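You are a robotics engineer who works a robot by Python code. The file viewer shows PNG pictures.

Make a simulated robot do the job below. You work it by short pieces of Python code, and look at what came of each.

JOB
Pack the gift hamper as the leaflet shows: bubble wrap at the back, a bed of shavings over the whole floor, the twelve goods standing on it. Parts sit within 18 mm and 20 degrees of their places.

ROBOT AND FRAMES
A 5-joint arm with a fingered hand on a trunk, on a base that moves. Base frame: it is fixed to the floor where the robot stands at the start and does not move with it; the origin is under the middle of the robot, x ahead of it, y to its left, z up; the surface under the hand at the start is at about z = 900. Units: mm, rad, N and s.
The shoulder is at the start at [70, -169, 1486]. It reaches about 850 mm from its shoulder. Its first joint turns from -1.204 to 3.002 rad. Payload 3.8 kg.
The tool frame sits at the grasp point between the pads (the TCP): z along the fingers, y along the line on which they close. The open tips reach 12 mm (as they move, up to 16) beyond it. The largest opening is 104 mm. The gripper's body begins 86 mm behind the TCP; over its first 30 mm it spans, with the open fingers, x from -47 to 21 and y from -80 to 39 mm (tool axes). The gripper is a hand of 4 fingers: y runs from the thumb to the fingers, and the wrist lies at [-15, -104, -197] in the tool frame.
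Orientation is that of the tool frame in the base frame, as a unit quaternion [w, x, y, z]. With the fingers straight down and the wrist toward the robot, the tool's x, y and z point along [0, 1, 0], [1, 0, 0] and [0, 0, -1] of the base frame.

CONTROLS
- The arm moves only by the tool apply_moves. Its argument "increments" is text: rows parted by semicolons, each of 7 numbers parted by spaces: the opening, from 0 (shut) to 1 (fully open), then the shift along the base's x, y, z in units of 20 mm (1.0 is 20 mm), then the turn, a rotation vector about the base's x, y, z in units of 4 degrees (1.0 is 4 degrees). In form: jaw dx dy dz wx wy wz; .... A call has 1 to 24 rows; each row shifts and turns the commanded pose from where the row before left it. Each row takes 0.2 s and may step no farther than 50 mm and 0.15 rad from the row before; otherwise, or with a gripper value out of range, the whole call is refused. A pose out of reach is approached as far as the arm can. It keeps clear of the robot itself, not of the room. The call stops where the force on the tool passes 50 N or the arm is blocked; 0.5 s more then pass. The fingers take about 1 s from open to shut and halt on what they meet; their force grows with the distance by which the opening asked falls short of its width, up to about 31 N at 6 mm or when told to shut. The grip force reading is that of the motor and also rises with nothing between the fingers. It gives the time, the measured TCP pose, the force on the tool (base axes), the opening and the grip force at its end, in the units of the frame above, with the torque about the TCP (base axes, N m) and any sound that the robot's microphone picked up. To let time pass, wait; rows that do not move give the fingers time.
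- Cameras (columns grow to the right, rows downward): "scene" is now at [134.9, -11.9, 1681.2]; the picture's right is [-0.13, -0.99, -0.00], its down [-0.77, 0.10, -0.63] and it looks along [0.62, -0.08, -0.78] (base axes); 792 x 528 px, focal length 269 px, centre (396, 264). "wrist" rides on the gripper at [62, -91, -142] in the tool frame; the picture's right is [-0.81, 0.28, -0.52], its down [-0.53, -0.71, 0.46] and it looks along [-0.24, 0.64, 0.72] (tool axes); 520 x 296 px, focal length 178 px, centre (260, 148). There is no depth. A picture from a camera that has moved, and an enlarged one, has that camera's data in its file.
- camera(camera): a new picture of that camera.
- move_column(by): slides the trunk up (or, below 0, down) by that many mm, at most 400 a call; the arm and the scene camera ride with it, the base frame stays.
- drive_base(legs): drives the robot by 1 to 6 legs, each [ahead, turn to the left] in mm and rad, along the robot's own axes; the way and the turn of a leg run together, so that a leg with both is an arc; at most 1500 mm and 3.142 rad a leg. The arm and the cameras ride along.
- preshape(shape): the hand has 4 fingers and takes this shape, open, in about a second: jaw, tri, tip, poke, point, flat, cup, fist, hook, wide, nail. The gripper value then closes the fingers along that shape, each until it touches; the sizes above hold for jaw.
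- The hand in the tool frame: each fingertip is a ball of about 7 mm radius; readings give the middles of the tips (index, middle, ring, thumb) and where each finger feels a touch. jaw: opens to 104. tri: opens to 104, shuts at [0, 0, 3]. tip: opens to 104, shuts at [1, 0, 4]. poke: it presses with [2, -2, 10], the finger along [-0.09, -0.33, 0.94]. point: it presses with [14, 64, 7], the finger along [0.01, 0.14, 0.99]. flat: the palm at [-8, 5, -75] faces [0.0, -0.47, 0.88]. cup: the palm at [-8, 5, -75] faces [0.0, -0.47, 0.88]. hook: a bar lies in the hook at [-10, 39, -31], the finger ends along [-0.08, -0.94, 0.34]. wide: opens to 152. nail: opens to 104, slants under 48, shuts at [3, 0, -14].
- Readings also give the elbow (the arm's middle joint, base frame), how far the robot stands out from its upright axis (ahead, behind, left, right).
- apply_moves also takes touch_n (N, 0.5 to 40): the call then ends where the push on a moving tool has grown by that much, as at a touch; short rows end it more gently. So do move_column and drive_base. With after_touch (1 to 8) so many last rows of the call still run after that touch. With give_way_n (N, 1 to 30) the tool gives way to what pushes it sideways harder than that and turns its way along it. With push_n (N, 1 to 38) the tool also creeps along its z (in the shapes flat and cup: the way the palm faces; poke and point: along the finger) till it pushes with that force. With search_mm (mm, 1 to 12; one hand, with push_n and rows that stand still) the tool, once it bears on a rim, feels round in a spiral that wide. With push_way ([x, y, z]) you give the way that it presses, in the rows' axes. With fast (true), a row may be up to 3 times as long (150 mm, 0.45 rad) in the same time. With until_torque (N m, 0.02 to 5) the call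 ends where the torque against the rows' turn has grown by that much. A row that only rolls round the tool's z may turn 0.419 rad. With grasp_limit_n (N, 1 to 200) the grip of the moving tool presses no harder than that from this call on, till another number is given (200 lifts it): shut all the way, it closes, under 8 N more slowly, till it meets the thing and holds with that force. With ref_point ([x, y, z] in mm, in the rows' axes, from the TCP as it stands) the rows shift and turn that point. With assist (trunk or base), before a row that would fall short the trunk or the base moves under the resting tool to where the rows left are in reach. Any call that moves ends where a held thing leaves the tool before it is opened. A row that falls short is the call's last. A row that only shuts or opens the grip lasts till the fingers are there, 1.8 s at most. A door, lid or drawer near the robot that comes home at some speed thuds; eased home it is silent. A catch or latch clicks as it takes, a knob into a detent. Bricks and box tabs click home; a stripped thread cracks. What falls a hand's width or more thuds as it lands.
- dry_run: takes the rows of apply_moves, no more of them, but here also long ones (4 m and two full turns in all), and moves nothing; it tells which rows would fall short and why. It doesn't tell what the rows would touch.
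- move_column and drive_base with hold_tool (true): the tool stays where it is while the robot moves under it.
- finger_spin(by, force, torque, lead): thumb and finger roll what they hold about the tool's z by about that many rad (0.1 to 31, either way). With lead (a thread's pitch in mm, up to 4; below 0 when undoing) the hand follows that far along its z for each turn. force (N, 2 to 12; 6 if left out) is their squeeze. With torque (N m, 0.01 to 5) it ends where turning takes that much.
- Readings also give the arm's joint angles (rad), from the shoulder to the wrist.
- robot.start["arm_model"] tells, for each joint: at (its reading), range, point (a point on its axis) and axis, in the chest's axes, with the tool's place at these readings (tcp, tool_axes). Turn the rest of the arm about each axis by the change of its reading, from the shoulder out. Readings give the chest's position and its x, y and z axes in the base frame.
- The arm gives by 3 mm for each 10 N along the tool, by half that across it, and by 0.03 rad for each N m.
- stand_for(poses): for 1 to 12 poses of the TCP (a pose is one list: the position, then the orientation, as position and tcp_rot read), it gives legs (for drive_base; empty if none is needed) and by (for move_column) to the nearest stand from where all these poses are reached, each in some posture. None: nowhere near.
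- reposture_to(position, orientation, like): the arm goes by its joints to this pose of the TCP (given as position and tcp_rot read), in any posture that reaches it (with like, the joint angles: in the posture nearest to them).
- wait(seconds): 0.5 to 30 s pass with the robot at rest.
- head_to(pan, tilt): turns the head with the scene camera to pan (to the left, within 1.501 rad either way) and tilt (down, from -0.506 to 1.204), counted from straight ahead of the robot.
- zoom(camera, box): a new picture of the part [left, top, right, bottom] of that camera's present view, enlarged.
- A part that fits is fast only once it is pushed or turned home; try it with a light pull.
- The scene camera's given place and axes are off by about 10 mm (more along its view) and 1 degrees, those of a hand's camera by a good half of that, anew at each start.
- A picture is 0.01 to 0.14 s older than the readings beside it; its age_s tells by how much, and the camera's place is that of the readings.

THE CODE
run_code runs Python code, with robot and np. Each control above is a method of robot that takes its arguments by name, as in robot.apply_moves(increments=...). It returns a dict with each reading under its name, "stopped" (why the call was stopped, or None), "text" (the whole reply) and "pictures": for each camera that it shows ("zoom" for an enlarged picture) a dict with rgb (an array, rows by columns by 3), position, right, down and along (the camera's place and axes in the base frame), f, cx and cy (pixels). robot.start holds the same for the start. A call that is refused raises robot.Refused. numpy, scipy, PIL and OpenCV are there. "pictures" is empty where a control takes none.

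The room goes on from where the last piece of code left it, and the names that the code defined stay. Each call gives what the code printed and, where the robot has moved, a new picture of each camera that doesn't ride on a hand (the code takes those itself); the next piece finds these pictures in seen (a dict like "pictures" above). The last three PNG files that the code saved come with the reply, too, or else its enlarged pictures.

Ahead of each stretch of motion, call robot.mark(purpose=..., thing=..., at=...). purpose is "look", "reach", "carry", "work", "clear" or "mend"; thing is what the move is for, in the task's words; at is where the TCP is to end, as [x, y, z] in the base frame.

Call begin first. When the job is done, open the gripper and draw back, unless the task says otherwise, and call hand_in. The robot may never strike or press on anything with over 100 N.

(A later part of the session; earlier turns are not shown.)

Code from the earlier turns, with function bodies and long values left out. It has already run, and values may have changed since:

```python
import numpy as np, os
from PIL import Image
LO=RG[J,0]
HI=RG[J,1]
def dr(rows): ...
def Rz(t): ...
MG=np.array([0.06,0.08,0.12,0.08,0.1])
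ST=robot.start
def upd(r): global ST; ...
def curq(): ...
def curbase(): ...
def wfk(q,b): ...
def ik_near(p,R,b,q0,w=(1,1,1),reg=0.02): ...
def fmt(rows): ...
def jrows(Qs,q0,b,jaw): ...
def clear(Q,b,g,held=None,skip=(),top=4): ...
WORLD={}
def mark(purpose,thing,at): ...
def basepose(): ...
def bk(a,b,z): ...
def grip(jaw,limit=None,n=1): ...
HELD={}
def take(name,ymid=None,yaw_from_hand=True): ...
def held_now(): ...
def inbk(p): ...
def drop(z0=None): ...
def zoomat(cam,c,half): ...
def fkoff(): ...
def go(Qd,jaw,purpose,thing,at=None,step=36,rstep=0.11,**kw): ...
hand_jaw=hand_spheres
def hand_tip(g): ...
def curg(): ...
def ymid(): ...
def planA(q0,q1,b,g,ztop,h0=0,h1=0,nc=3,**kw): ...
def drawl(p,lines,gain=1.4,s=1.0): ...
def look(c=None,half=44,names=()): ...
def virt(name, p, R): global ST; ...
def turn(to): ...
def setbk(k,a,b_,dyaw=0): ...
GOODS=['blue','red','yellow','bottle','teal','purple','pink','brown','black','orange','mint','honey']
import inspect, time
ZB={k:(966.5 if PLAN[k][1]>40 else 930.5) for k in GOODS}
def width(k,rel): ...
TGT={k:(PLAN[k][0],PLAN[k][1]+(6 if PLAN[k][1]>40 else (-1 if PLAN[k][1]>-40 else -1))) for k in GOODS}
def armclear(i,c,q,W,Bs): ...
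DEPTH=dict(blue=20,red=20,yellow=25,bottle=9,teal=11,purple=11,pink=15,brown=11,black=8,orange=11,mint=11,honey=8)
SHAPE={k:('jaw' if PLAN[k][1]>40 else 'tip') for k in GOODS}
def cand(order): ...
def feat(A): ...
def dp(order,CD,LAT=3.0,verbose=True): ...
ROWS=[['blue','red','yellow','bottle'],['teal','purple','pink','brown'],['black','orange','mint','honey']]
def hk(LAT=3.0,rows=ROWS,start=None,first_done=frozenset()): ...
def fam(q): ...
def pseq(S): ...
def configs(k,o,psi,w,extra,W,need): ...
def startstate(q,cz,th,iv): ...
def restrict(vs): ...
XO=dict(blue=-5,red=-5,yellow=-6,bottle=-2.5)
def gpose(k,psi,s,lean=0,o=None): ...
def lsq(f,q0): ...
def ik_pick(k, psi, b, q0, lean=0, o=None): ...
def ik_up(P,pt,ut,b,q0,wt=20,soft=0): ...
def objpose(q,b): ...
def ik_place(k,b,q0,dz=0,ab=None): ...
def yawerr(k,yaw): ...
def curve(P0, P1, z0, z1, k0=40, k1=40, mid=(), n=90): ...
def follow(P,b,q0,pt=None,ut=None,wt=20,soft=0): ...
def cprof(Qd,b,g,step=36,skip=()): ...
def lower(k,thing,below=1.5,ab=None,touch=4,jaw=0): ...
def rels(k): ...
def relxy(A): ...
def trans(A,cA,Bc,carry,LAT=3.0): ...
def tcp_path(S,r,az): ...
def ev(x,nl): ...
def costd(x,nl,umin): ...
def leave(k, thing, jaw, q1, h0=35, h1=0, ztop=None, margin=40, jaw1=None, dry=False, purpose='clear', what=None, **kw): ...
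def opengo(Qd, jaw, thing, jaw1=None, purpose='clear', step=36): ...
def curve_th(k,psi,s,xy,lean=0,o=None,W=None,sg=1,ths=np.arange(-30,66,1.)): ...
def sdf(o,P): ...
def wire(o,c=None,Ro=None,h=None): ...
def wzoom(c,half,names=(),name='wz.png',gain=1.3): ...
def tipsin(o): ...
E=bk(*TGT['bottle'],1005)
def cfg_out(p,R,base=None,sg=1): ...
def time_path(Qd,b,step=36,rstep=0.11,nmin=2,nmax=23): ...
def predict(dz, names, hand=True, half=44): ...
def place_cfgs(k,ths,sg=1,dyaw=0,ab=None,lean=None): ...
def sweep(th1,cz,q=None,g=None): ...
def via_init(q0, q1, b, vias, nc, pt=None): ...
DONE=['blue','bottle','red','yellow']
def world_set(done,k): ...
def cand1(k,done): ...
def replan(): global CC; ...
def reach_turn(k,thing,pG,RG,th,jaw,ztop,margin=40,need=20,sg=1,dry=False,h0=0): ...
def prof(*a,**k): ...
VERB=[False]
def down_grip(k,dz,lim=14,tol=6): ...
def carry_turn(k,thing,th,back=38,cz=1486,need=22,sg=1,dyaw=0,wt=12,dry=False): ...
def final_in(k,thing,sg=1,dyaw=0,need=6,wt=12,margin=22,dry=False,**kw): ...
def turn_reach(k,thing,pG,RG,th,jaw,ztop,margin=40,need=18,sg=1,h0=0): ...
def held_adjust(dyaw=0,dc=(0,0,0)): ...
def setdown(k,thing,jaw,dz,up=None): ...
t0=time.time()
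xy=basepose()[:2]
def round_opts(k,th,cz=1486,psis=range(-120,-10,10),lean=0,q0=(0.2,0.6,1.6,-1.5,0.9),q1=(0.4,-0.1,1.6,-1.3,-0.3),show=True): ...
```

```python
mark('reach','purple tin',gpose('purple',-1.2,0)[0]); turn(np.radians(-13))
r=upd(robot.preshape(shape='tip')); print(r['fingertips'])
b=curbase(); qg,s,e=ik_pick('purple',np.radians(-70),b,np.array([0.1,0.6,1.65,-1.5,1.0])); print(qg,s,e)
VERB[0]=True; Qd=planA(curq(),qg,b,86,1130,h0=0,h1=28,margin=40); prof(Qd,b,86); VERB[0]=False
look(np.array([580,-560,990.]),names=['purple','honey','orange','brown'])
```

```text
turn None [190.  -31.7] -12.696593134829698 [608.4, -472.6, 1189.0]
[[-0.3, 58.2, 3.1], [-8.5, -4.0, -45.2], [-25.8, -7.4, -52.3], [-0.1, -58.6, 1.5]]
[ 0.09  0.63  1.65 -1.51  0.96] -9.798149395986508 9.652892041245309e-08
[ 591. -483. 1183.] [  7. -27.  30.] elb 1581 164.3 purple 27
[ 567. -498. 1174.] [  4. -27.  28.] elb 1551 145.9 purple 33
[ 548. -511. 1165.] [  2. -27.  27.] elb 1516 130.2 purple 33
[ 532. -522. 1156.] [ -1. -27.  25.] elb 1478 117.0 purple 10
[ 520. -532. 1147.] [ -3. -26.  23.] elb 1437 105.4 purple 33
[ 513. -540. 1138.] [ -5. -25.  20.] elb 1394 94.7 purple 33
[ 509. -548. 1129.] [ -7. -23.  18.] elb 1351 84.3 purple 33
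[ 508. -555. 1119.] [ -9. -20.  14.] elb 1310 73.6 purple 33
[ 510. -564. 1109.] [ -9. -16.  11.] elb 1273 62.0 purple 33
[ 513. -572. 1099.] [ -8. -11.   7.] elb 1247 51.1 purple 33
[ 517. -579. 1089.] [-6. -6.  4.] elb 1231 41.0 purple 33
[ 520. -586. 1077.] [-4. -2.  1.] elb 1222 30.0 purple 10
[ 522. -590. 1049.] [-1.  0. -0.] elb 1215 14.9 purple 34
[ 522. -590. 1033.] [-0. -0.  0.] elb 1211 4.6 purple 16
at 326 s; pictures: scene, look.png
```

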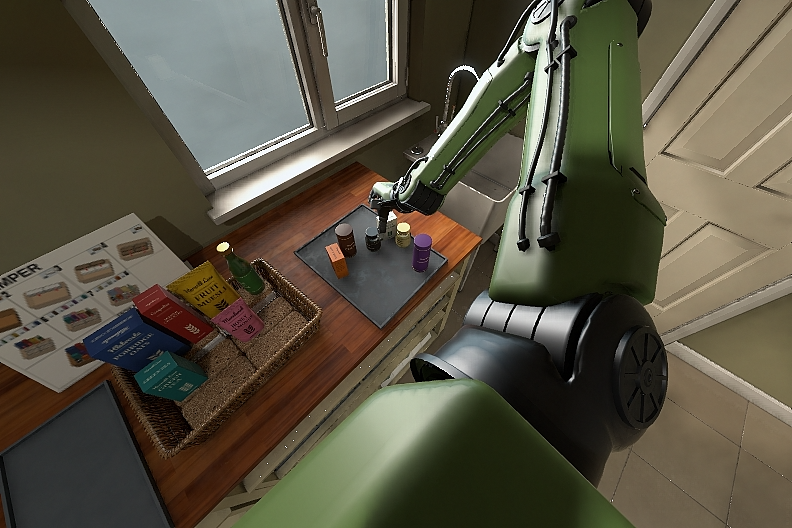

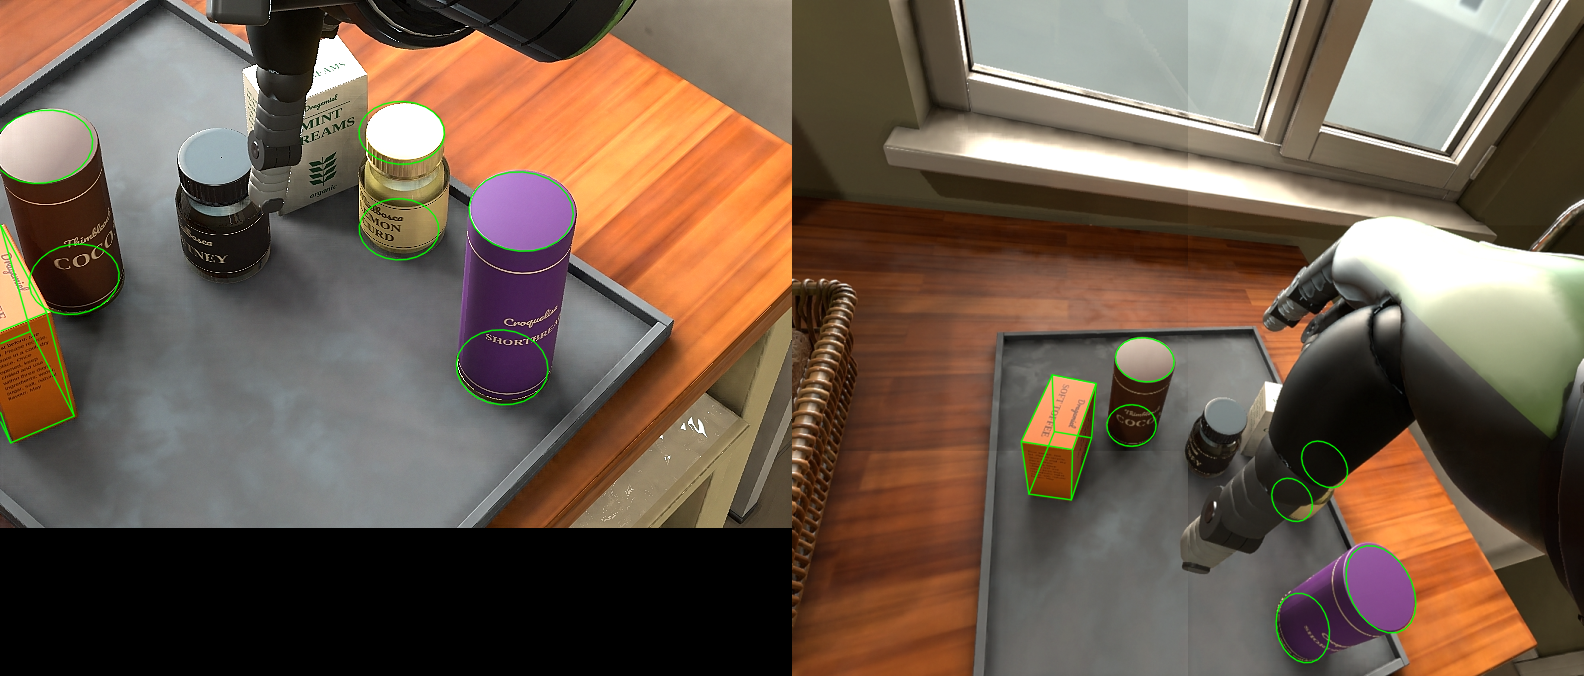

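```python
DEPTH.update(purple=10,brown=10)
for k in ('purple','brown','black','honey','mint','orange'): XO[k]=0.3
def arm_reach(k,thing,psi,q0,jaw,ztop,h1=28,h0=0,margin=40,lean=0,need=3,open0=None,**kw):
    b=curbase(); qg,s,e=ik_pick(k,psi,b,np.array(q0),lean); assert e<0.05; j0=ST['finger_gap']/104 if open0 is None else open0
    Qd=planA(curq(),qg,b,104*max(jaw,j0)*0.95,ztop,h0=h0,h1=h1,margin=margin,**kw); c=clear(Qd[:-9],b,104*min(jaw,j0),top=2); print(qg,'s %.1f'%s,c,clear(Qd[-9:],b,104*jaw,top=2)); assert c[0][0]>need
    return Qd,j0
Qd,j0=arm_reach('purple','purple tin',np.radians(-70),qg,0.8,1130)
r=go(Qd,lambda n:list(np.interp(np.arange(n),[0,n*0.6],[j0,0.8])),'reach','purple tin',step=32); tipsin(WORLD['purple']); look(names=['purple'])
```

```text
[ 0.09  0.63  1.66 -1.52  0.96] s -9.9 [(19.8, 'purple', 79, 33), (91.2, 'honey', 79, 10)] [(6.6, 'purple', 8, 16), (71.8, 'honey', 8, 10)]
go 14 rows; stopped None pos [ 521.6 -588.8 1035.1] err [-0.55  0.67 -0.24] rot err [ 0.13 -0.14 -0.25] F [0.0, 0.2, -0.1] gap 81.8 0.0 cz 1483.0 []
top centre in tool [ -1.1   0.8 -10.1] tips [[0.2, 48.9, 4.4], [-9.3, -3.3, -46.8], [-25.1, -6.7, -55.0], [-0.3, -48.7, 3.2]]
at 330 s; pictures: scene, look.png
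```

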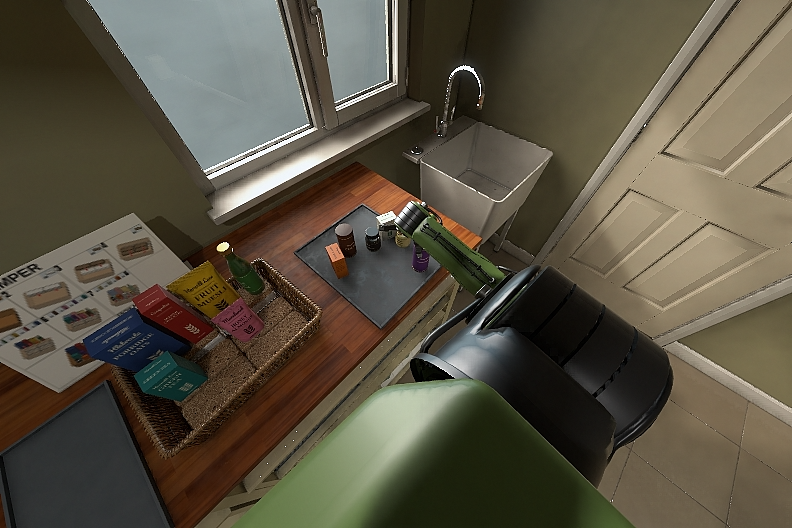

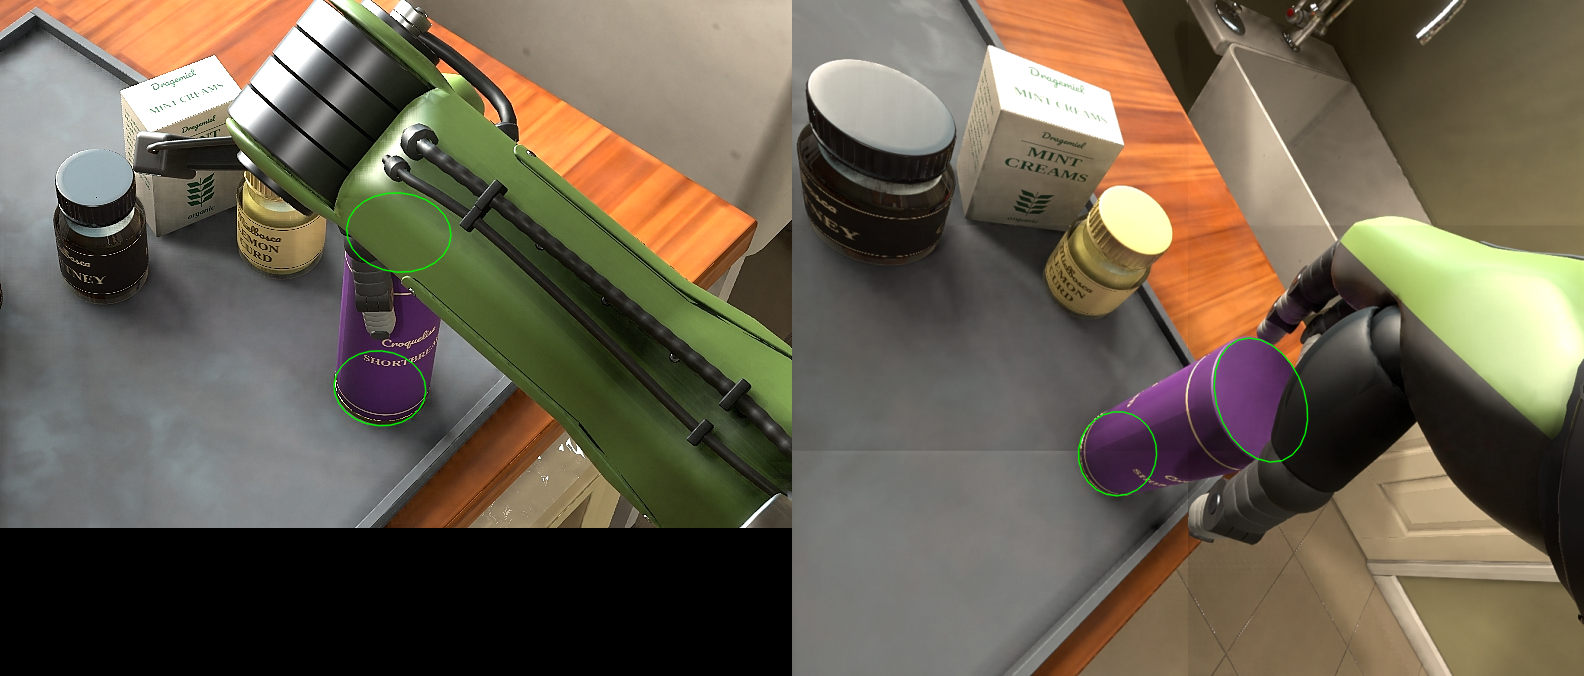

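```python
def pinch(k,lim=14):
    r=grip(0,lim); t=r.get('touch'); print(t,r['force']); assert t and t[0] and t[3]
    take(k,ymid()); look(held_now()[0]+[0,0,60])
pinch('purple')
b=curbase(); b1=np.r_[b[:3],np.radians(5.5)]; q0=curq(); c0=objpose(q0,b)[0]
def turned(P,dth): return np.r_[b[:2]+Rz(dth)[:2,:2]@(np.array(P[:2])-b[:2]),P[2]]
M=turned(bk(-20,-76,1030),b[3]-b1[3]); print(M,inbk(M))
P=curve(c0,M,925,1030,mid=[c0+[0,0,70],np.r_[c0[:2]*0.7+M[:2]*0.3,1010],np.r_[c0[:2]*0.4+M[:2]*0.6,1036]],k0=30,k1=0.1); Qd=follow(P,b,q0,soft=4); cprof(Qd,b,curg()); print(sweep(5.5,b[2],Qd[-1]))
```

```text
{'stopped': None, 'time_s': 331.6, 'position': [521.8, -589.1, 1035.5], 'tcp_rot': [0.015, 0.981, 0.172, -0.084], 'force': [-0.1, -1.0, -0.2], 'finger_gap': 48.8, 'finger_force': 13.4, 'joint angles': [0.084, 0.628, 0.0, 1.66, 0.0, -1.515, 0.967], 'robot x, y, heading': [190.2, -34.6, -0.223], 'chest position': [188.2, -33.0, 1483.0]}
   mean force : [-0.07, -0.17, 0.08]
   touch : [[1.3, 26.9, 3.7], None, None, [1.0, -27.0, 2.6]]
   joints allow a turn about the tool's z of : [0.0, 0.0]
[[1.3, 31.9, 4.8], [-9.6, -3.8, -51.9], [-24.1, -6.9, -59.9], [-0.1, -32.2, 2.9]]
[[1.3, 26.9, 3.7], None, None, [1.0, -27.0, 2.6]] [-0.1, -1.0, -0.2]
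held purple bottom centre in tool [ 22.78  -0.12 129.03]
held at [ 564.95 -235.47] 904.4742833608943 yaw 4.1 tilt 8.537736462515939e-07
[ 701.55 -184.33 1030.  ] [148.61 -85.56]
[ 523. -589.  926.] yaw 0 tilt 0.0 [ 0.12  0.64  1.69 -1.62  1.  ] [(7.8, 'counter', 62), (69.4, 'honey', 67)]
[ 528. -576.  956.] yaw -0 tilt 0.1 [ 0.15  0.64  1.78 -1.73  0.98] [(31.4, 'counter', 60), (69.4, 'honey', 67)]
[ 538. -555.  970.] yaw 6 tilt 0.2 [ 0.15  0.62  1.86 -1.75  0.9 ] [(57.7, 'counter', 60), (71.1, 'honey', 67)]
[ 547. -534.  979.] yaw 12 tilt 0.2 [ 0.15  0.59  1.93 -1.75  0.81] [(70.3, 'counter', 60), (78.5, 'honey', 67)]
[ 556. -513.  987.] yaw 19 tilt 0.1 [ 0.15  0.55  1.98 -1.75  0.72] [(78.9, 'counter', 60), (88.0, 'honey', 66)]
[ 566. -492.  993.] yaw 25 tilt 0.1 [ 0.15  0.51  2.03 -1.75  0.62] [(86.1, 'counter', 60), (100.7, 'honey', 66)]
[ 575. -470.  999.] yaw 31 tilt 0.1 [ 0.16  0.46  2.07 -1.74  0.51] [(92.3, 'counter', 60), (113.4, 'black', 67)]
[ 585. -448. 1004.] yaw 37 tilt 0.1 [ 0.17  0.41  2.1  -1.74  0.41] [(97.9, 'counter', 60), (98.7, 'orange', 67)]
[ 595. -425. 1009.] yaw 43 tilt 0.1 [ 0.19  0.35  2.12 -1.74  0.3 ] [(84.3, 'orange', 67), (102.9, 'counter', 60)]
[ 606. -401. 1013.] yaw 50 tilt 0.1 [ 0.2   0.28  2.14 -1.73  0.18] [(77.0, 'orange', 66), (107.5, 'counter', 60)]
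[ 616. -377. 1017.] yaw 56 tilt 0.1 [ 0.22  0.21  2.15 -1.73  0.06] [(73.3, 'orange', 66), (101.2, 'basket', 59)]
[ 627. -353. 1020.] yaw 62 tilt 0.1 [ 0.24  0.14  2.15 -1.73 -0.05] [(74.0, 'orange', 66), (77.9, 'basket', 59)]
[ 638. -328. 1023.] yaw 68 tilt 0.1 [ 0.25  0.07  2.14 -1.73 -0.17] [(55.6, 'basket', 59), (76.6, 'orange', 66)]
[ 649. -303. 1025.] yaw 75 tilt 0.1 [ 0.27 -0.    2.13 -1.74 -0.28] [(36.1, 'basket', 58), (79.5, 'orange', 65)]
[ 660. -278. 1027.] yaw 81 tilt 0.1 [ 0.29 -0.08  2.11 -1.74 -0.4 ] [(27.5, 'basket', 58), (89.8, 'orange', 65)]
[ 672. -251. 1029.] yaw 87 tilt 0.1 [ 0.31 -0.15  2.07 -1.73 -0.5 ] [(27.7, 'basket', 59), (98.7, 'C2', 58)]
[ 684. -225. 1030.] yaw -87 tilt 0.1 [ 0.33 -0.21  2.03 -1.73 -0.61] [(29.1, 'basket', 65), (97.5, 'C2', 58)]
[ 696. -197. 1030.] yaw -81 tilt 0.2 [ 0.35 -0.28  1.98 -1.72 -0.7 ] [(29.8, 'basket', 63), (80.3, 'pink', 66)]
[ 702. -184. 1030.] yaw -78 tilt 0.2 [ 0.37 -0.3   1.95 -1.72 -0.74] [(33.2, 'basket', 63), (67.9, 'pink', 66)]
(37.0, 'pink', 0, 65, -1)
at 332 s; pictures: scene, look.png
```

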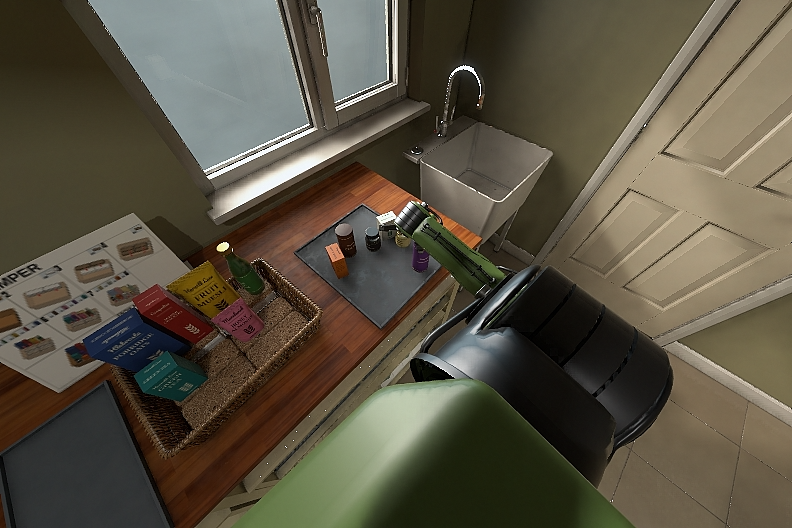

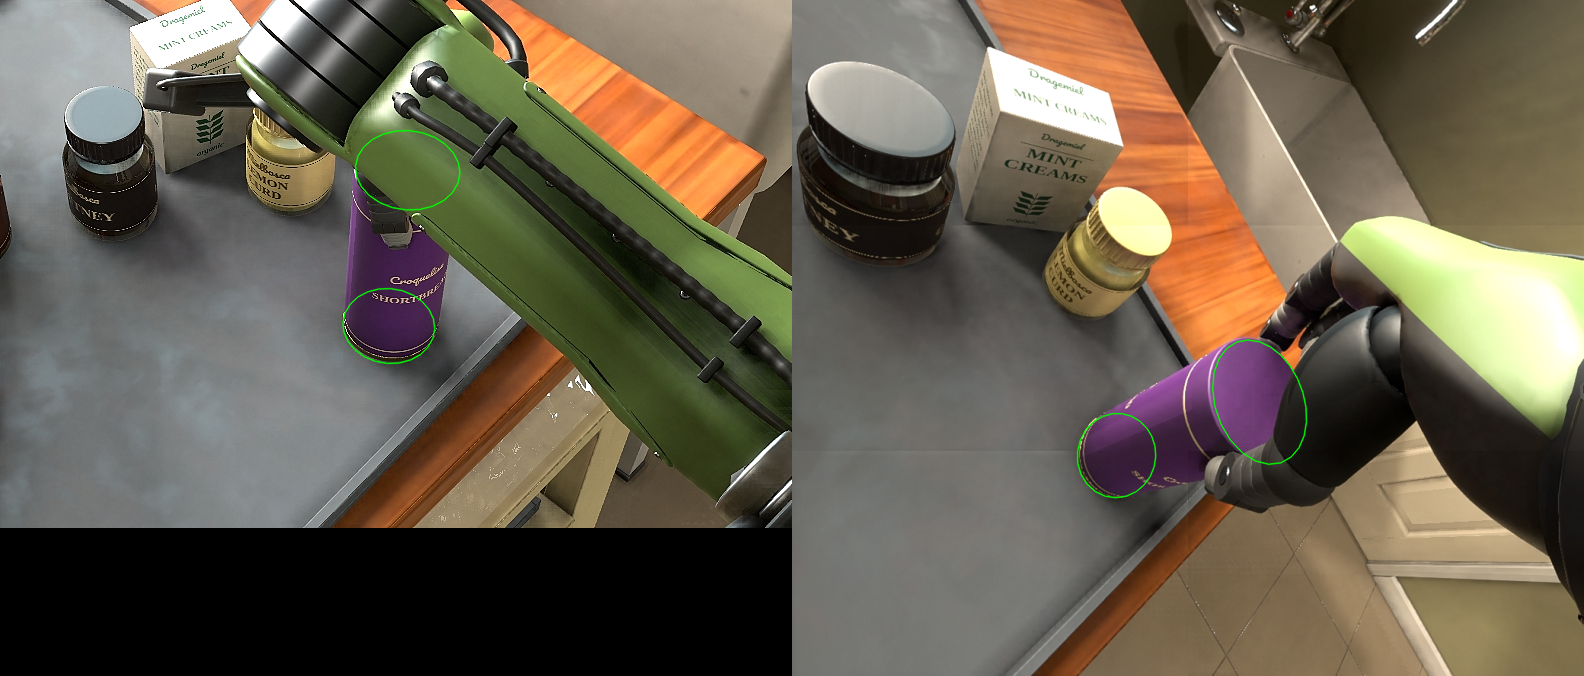

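```python
M=turned(bk(-5,-72,1030),b[3]-b1[3])
P=curve(c0,M,925,1030,mid=[c0+[0,0,70],np.r_[c0[:2]*0.7+M[:2]*0.3,1010],np.r_[c0[:2]*0.4+M[:2]*0.6,1036]],k0=30,k1=0.1); Qd=follow(P,b,q0,soft=4); sw=sweep(5.5,b[2],Qd[-1]); print(sw,clear(Qd[6:],b,curg(),HELD['S'],top=2)); assert sw[0]>22
pT=wfk(ik_place('purple',b1,Qd[-1]),b1)[0]
r=go(Qd,0,'carry','purple tin',at=pT); turn(np.radians(5.5))
b=curbase(); q0=curq(); c0=objpose(q0,b)[0]; E=bk(*TGT['purple'],ZB['purple']+14)
P=curve(c0,E,c0[2],975,mid=[bk(-42,-62,1028),bk(-47,-15,1022)],k0=0.1,k1=25); Qd=follow(P,b,q0); cprof(Qd,b,curg(),step=28); look(held_now()[0]+[0,0,40],50,names=['teal','pink','red'])
```

```text
(31.2, 'basket', 0, 63, -13) [(28.4, 'basket', 37, 59), (54.0, 'counter', 0, 60)]
would fall short: row 17, 18, 19 (row 17: the arm would meet the robot's body; short by 4.0 mm and 0.017 rad; no clear posture reaches the last pose from here; with assist the robot looks for a place from which the rows are in reach)
fingertips at the last pose, as now bent (base frame): [[728.0, -187.0, 1157.0], [696.0, -202.0, 1214.0], [700.0, -216.0, 1224.0], [671.0, -214.0, 1158.0]]
Traceback (most recent call last):
  File "code192", line 4, in <module>
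    r=go(Qd,0,'carry','purple tin',at=pT); turn(np.radians(5.5))
  File "code45", line 10, in go
    if d.get('would fall short'): print(d['text']); raise RuntimeError('falls short')
                                                    ^^^^^^^^^^^^^^^^^^^^^^^^^^^^^^^^^
RuntimeError: falls short
at 332 s; pictures: scene
```

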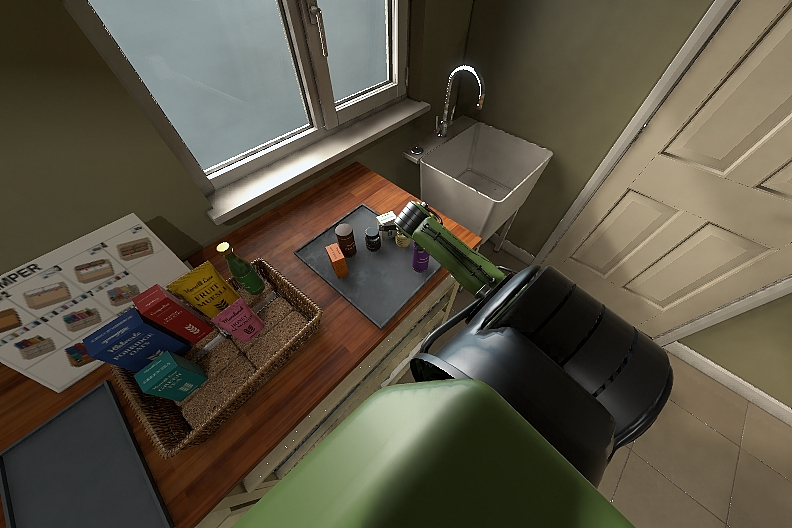

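```python
def reachable(q):
    b=curbase(); Qs=np.linspace(curq(),q,20)[1:]; d=dr(jrows(Qs,curq(),b,0)); return not d.get('would fall short'),d['text'][:110]
for q1 in (0.05,0.2,0.35,0.45,0.6):
    row=[]
    for q2 in (-0.05,-0.1,-0.15,-0.2,-0.25,-0.3): row.append(int(reachable(np.array([q1,q2,1.55,-1.3,-0.4]))[0]))
    print(q1,row)
for th in (8,10,12,14):
    b1=np.r_[b[:3],np.radians(th)]; qq=ik_place('purple',b1,np.array([0.4,-0.2,1.4,-1.3,-0.6])); qm=ik_up(bk(-20,-72,1030),HELD['ct'],HELD['Ro'][:,2],b1,qq); print(th,qq.round(2),reachable(qq)[0],qm.round(2),reachable(qm)[0])
```

```text
0.05 [1, 1, 1, 0, 0, 0]
0.2 [1, 1, 1, 0, 0, 0]
0.35 [1, 1, 1, 0, 0, 0]
0.45 [1, 1, 1, 1, 0, 0]
0.6 [1, 1, 1, 1, 1, 0]
8 [ 0.43 -0.21  1.47 -1.27 -0.59] False [ 0.36 -0.25  1.97 -1.72 -0.67] False
10 [ 0.42 -0.17  1.51 -1.28 -0.54] True [ 0.35 -0.21  2.   -1.72 -0.6 ] False
12 [ 0.4  -0.14  1.54 -1.29 -0.48] True [ 0.34 -0.17  2.03 -1.72 -0.54] True
14 [ 0.39 -0.1   1.57 -1.29 -0.43] True [ 0.33 -0.12  2.05 -1.73 -0.47] True
at 332 s; pictures: scene
```

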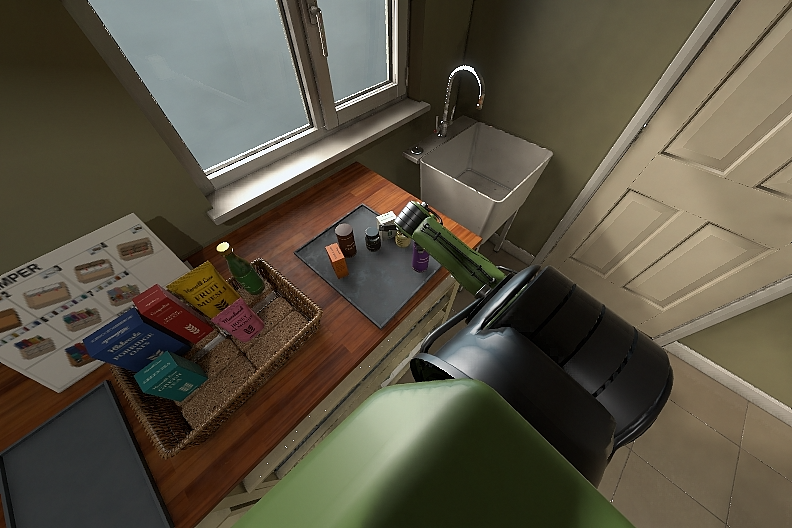

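```python
def inlim(q): return np.all((q>LO+MG)&(q<HI-MG),axis=-1)&(q[...,1]>-0.14-0.25*np.maximum(0,q[...,0]-0.38))
b1=np.r_[b[:3],np.radians(13)]; M=turned(bk(-8,-70,1032),b[3]-b1[3]); print(M)
P=curve(c0,M,925,1032,mid=[c0+[0,0,70],np.r_[c0[:2]*0.7+M[:2]*0.3,1012],np.r_[c0[:2]*0.4+M[:2]*0.6,1038]],k0=30,k1=0.1); Qd=follow(P,b,q0,soft=4); sw=sweep(13,b[2],Qd[-1]); print(sw,clear(Qd[6:],b,curg(),HELD['S'],top=2),Qd[-1]); assert sw[0]>22
pT=wfk(ik_place('purple',b1,Qd[-1]),b1)[0]
r=go(Qd,0,'carry','purple tin',at=pT); turn(np.radians(13))
b=curbase(); q0=curq(); c0=objpose(q0,b)[0]; E=bk(*TGT['purple'],ZB['purple']+14)
P=curve(c0,E,c0[2],975,mid=[bk(-42,-62,1028),bk(-47,-15,1022)],k0=0.1,k1=25); Qd=follow(P,b,q0); cprof(Qd,b,curg(),step=28); look(held_now()[0]+[0,0,40],50,names=['teal','pink','red'])
```

```text
[ 676.65 -263.43 1032.  ]
(32.0, 'basket', 0, 60, -13) [(32.0, 'basket', 39, 60), (54.9, 'counter', 0, 60)] [ 0.33 -0.12  2.06 -1.73 -0.46]
go 17 rows; stopped None pos [ 676.3 -263.9 1162.4] err [-0.38  0.06 -0.62] rot err [-0.42  0.07  0.45] F [0.2, 0.6, -1.5] gap 48.3 14.1 cz 1483.0 [('touch', [[1.2, 27.2, 4.2], None, None, [1.4, -27.4, 3.5]])]
turn None [188.5 -33.4] 12.750678510478926 [729.7, -30.9, 1162.7]
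[ 739.  -18. 1029.] yaw -68 tilt 0.0 [ 0.36 -0.14  2.   -1.71 -0.49] [(33.4, 'pink', 64), (50.8, 'basket', 60)]
[ 761.   -3. 1022.] yaw -67 tilt 0.0 [ 0.41 -0.15  1.88 -1.64 -0.5 ] [(29.7, 'pink', 63), (35.7, 'teal', 67)]
[ 784.    3. 1009.] yaw -67 tilt 0.0 [ 0.44 -0.14  1.76 -1.56 -0.49] [(26.2, 'teal', 67), (28.4, 'pink', 63)]
[799.   5. 986.] yaw -68 tilt 0.0 [ 0.45 -0.13  1.66 -1.46 -0.47] [(14.2, 'red', 26), (23.9, 'teal', 67)]
[800.   5. 958.] yaw -69 tilt 0.0 [ 0.42 -0.13  1.61 -1.37 -0.47] [(12.8, 'red', 26), (22.0, 'A2', 65)]
[800.   5. 946.] yaw -69 tilt 0.0 [ 0.41 -0.12  1.58 -1.33 -0.47] [(12.8, 'red', 26), (14.0, 'B1', 61)]
held at [ -6.07 -68.91] 1031.6746498074394 yaw 110.49485089656018 tilt 0.31726270996972405
at 337 s; pictures: scene, look.png
```

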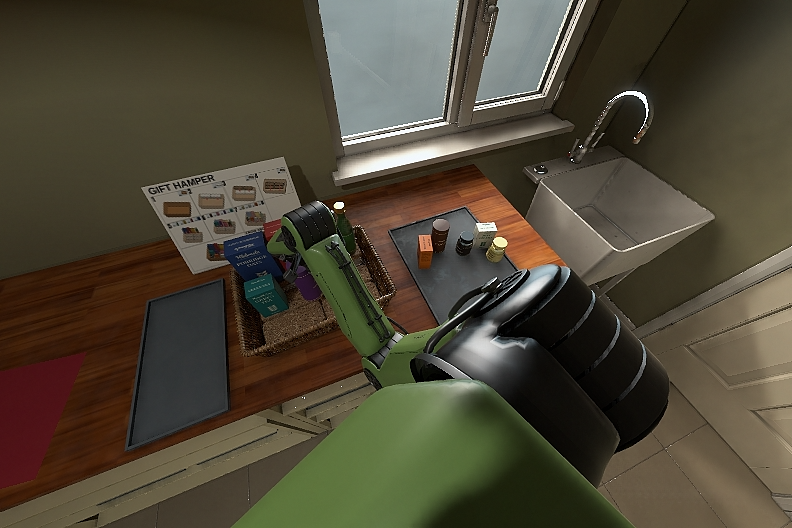

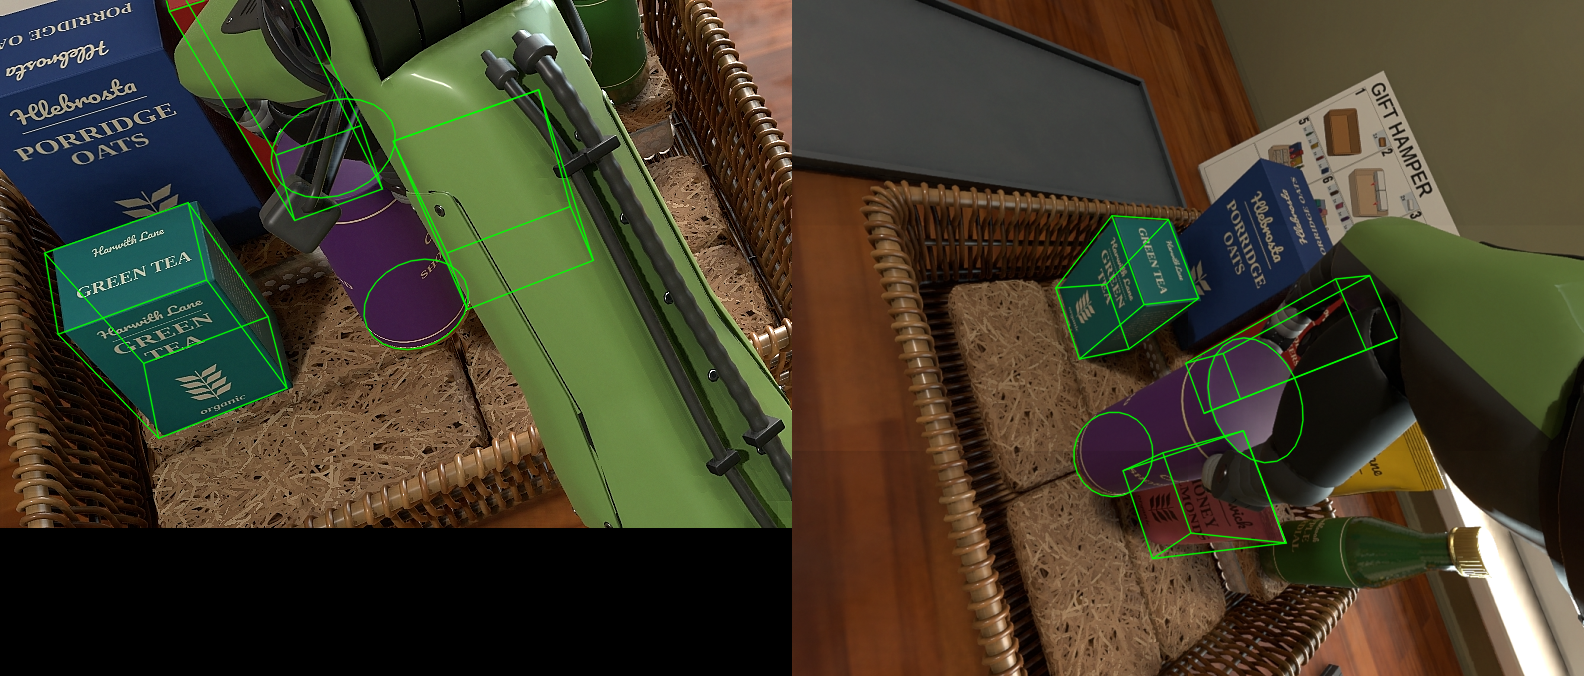

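```python
def goplace(k,thing,Qd,step=28,below=0.8):
    b=curbase(); Qs=list(time_path(Qd,b,step,nmax=20)); c=objpose(Qs[-1],b)[0]; oz=fkoff()[2]
    for h in (5.5,1.5,-below,-below): Qs.append(ik_up(np.r_[c[:2],ZB[k]+h-oz],HELD['ct'],HELD['Ro'][:,2],b,Qs[-1]))
    rows=jrows(np.array(Qs),curq(),b,0); d=dr(rows[:24]); assert not d.get('would fall short'),d['text']; assert len(rows)<=24,len(rows)
    mark('carry',thing,wfk(Qs[-1],b)[0]); r=upd(robot.apply_moves(increments=fmt(rows)))
    c,yaw,t=held_now(); print('goplace',len(rows),r['stopped'],'F',r['force'],r.get('mean force'),'at',inbk(c),round(c[2],1),'tilt %.1f'%t,r.get('touch'),[(x,r[x]) for x in r if 'sound' in x]); return r
r=goplace('purple','purple tin',Qd); look(held_now()[0]+[0,0,80],50,names=['teal','pink','red'])
```

```text
goplace 10 None F [-0.1, -0.2, -2.3] None at [-48.85  -2.83] 931.9 tilt 0.3 [[1.9, 27.1, 4.4], None, None, [0.1, -26.7, 3.0]] []
held at [-48.85  -2.83] 931.8781953071817 yaw 110.74526632073837 tilt 0.3438703983311596
at 339 s; pictures: scene, look.png
```

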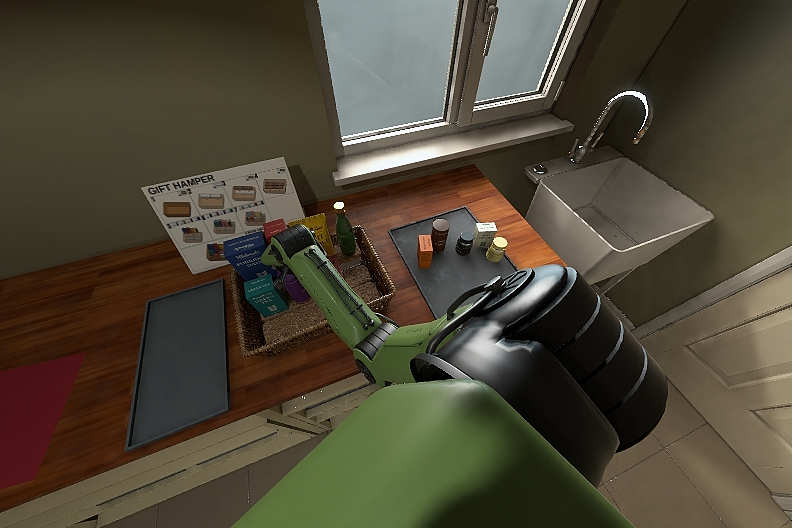

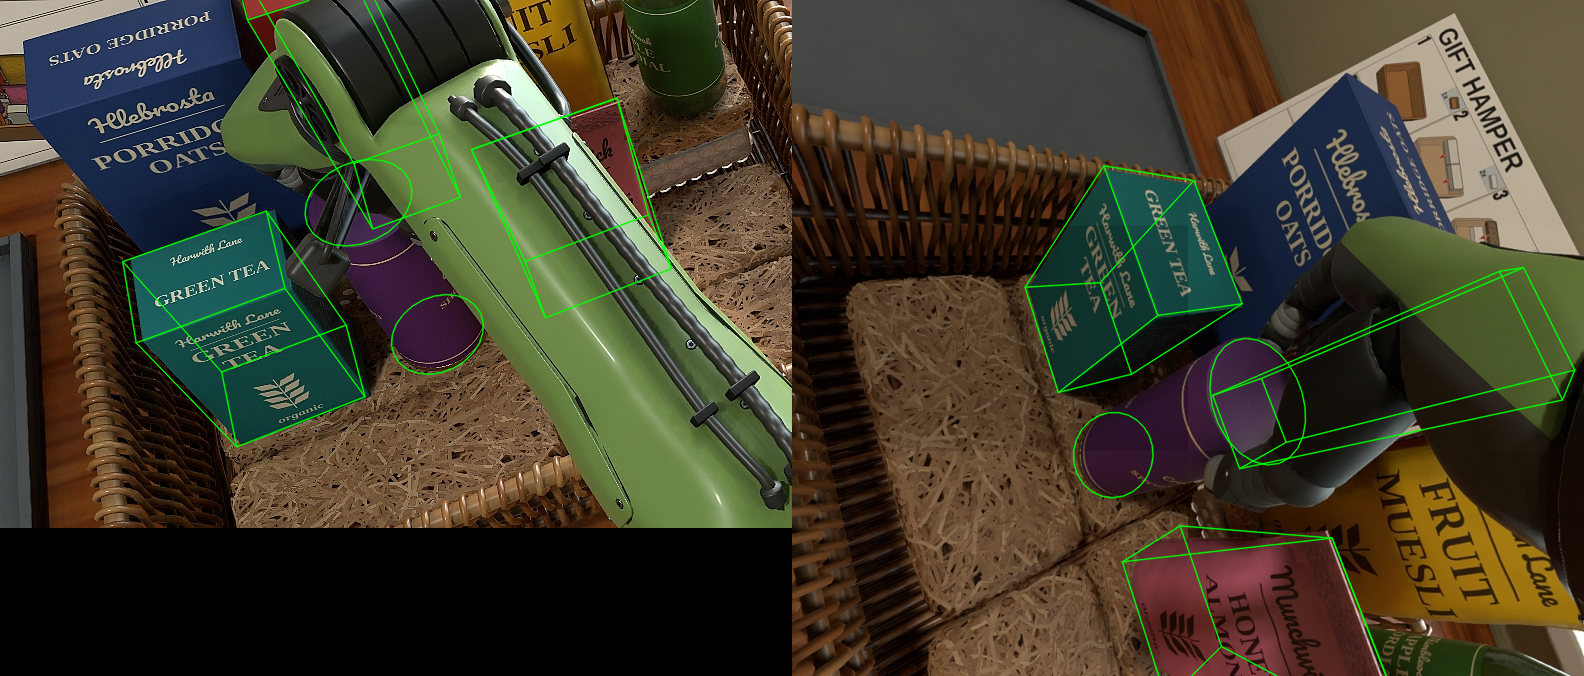

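```python
ZB.update({k:931.3 for k in ROWS[1]+ROWS[2]}); drop(931.3); DONE.append('purple')
round_opts('brown',np.degrees(curbase()[3]),cz=curbase()[2],psis=range(-60,-25,5),q0=(0.4,0.6,1.1,-1.1,0.6),q1=(0.3,0.1,1.6,-1.3,-0.1))
Qd,j0=arm_reach('brown','brown tin',np.radians(-46),(0.3,0.65,1.15,-1.2,0.8),0.75,1125,h0=30,h1=28,margin=32,open0=0.66)
VERB[0]=True; prof(Qd,curbase(),70); VERB[0]=False
```

```text
set purple [-48.85  -2.83] 931.8781953071817 110.7452663207384 tilt 0.3438703983311596
th 12.70344205434745 lean 0 psi -60 s -9 [ 0.33  0.68  1.12 -1.33  1.03] (8.8, 'orange') -> psi 4 [ 0.22  0.23  1.71 -1.3   0.11] (12.1, 'bottle') mg 0.63
th 12.70344205434745 lean 0 psi -55 s -11 [ 0.32  0.68  1.13 -1.3   0.94] (11.9, 'orange') -> psi 8 [ 0.22  0.23  1.71 -1.29  0.04] (15.1, 'bottle') mg 0.63
th 12.70344205434745 lean 0 psi -50 s -14 [ 0.31  0.68  1.15 -1.28  0.86] (15.3, 'orange') -> psi 11 [ 0.21  0.23  1.71 -1.28 -0.03] (16.7, 'bottle') mg 0.63
th 12.70344205434745 lean 0 psi -45 s -16 [ 0.3   0.68  1.16 -1.26  0.78] (18.8, 'orange') -> psi 15 [ 0.2   0.22  1.72 -1.26 -0.1 ] (16.8, 'bottle') mg 0.62
th 12.70344205434745 lean 0 psi -40 s -18 [ 0.28  0.68  1.18 -1.23  0.7 ] (22.1, 'orange') -> psi 18 [ 0.19  0.22  1.73 -1.24 -0.17] (16.8, 'bottle') mg 0.62
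th 12.70344205434745 lean 0 psi -35 s -20 [ 0.26  0.68  1.2  -1.2   0.62] (25.3, 'orange') -> psi 21 [ 0.18  0.22  1.73 -1.22 -0.23] (13.0, 'pink') mg 0.62
th 12.70344205434745 lean 0 psi -30 s -23 [ 0.24  0.69  1.22 -1.17  0.55] (28.4, 'orange') -> psi 24 [ 0.17  0.21  1.74 -1.2  -0.29] (9.2, 'pink') mg 0.61
[ 0.3   0.68  1.16 -1.26  0.79] s -15.5 [(3.3, 'purple', 0, 35), (11.5, 'red', 8, 26)] [(7.2, 'brown', 8, 16), (17.6, 'orange', 8, 33)]
[ 801.    5. 1085.] [ 6. -0. 83.] elb 1187 4.6 purple 34
[ 790.  -12. 1108.] [ 7. -1. 79.] elb 1182 12.8 purple 10
[ 776.  -43. 1116.] [ 8. -2. 73.] elb 1173 24.4 red 26
[ 767.  -77. 1119.] [ 7. -3. 67.] elb 1168 32.0 pink 10
[ 764. -112. 1118.] [ 7. -3. 62.] elb 1166 32.1 pink 10
[ 763. -147. 1117.] [ 5. -2. 56.] elb 1167 31.1 pink 10
[ 765. -182. 1114.] [ 4. -2. 51.] elb 1171 32.7 pink 10
[ 767. -217. 1110.] [ 2. -1. 46.] elb 1177 33.1 bottle 10
[ 769. -251. 1106.] [ 1. -1. 41.] elb 1184 38.1 bottle 4
[ 771. -286. 1102.] [-1. -1. 37.] elb 1193 57.1 bottle 4
[ 772. -321. 1096.] [-2. -0. 32.] elb 1202 81.1 bottle 44
[ 772. -355. 1090.] [-3. -0. 27.] elb 1211 85.9 orange 33
[ 772. -390. 1083.] [-3. -0. 21.] elb 1220 69.7 orange 33
[ 772. -423. 1075.] [-4. -0. 15.] elb 1228 53.1 brown 10
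[ 772. -454. 1066.] [-3.  0.  9.] elb 1236 34.8 brown 10
[ 772. -481. 1055.] [-3.  0.  3.] elb 1242 23.2 brown 10
[ 772. -495. 1029.] [-1.  0. -0.] elb 1242 7.4 brown 33
[ 772. -495. 1013.] [-0.  0. -0.] elb 1239 5.3 brown 35
at 339 s; pictures: none, as the robot has not moved
```

```python
def opengo(Qd,jaw,thing,jaw1=None,purpose='reach',step=36,down=0,left=None):
    b=curbase(); q=curq(); Qs=time_path(Qd,b,step,nmax=22); n=len(Qs); jw=[jaw]*n if jaw1 is None else list(np.interp(np.arange(n),[n*0.35,n*0.7],[jaw,jaw1]))
    q1=q
    if down: p,R,_,_=wfk(q,b); q1=ik_near(p-[0,0,down],R,b,q); rows=jrows(np.array([q1,q1]),q,b,[0,jaw])
    else: rows=[[jaw,0,0,0,0,0,0]]
    rows=rows+jrows(Qs,q1,b,jw); d=dr(rows[:24]); assert not d.get('would fall short'),d['text']; assert len(rows)<=24
    mark(purpose,thing,wfk(Qs[-1],b)[0]); r=upd(robot.apply_moves(increments=fmt(rows)))
    print('opengo',n,r['stopped'],r['position'],np.array(r['position'])-wfk(Qs[-1],b)[0],r['force'],[(k,r[k]) for k in r if k=='touch' or 'sound' in k]); return r
Qd,j0=arm_reach('brown','brown tin',np.radians(-46),(0.3,0.65,1.15,-1.2,0.8),0.76,1125,h0=32,h1=32,margin=34,open0=0.67)
r=opengo(Qd,0.67,'brown tin',jaw1=0.76,down=1.2); tipsin(WORLD['brown']); look(names=['brown'])
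z=zoomat('scene',bk(0,20,1030),50); Image.fromarray(drawl(z,[l for n in DONE for l in wire(WORLD[n])],1.6,1.5)).save('bk.png')
```

```text
[ 0.3   0.68  1.16 -1.26  0.79] s -15.5 [(3.7, 'purple', 0, 35), (11.5, 'red', 8, 26)] [(7.2, 'brown', 8, 16), (17.4, 'orange', 8, 33)]
opengo 18 None [771.0, -495.8, 1012.7] [-1.22 -1.15 -0.6 ] [0.3, -0.6, 0.5] []
top centre in tool [ -0.9   0.  -10.7] tips [[0.4, 45.7, 3.7], [-9.1, -4.3, -47.3], [-25.0, -7.2, -56.4], [0.0, -46.9, 3.7]]
at 345 s; pictures: scene, look.png, bk.png
```

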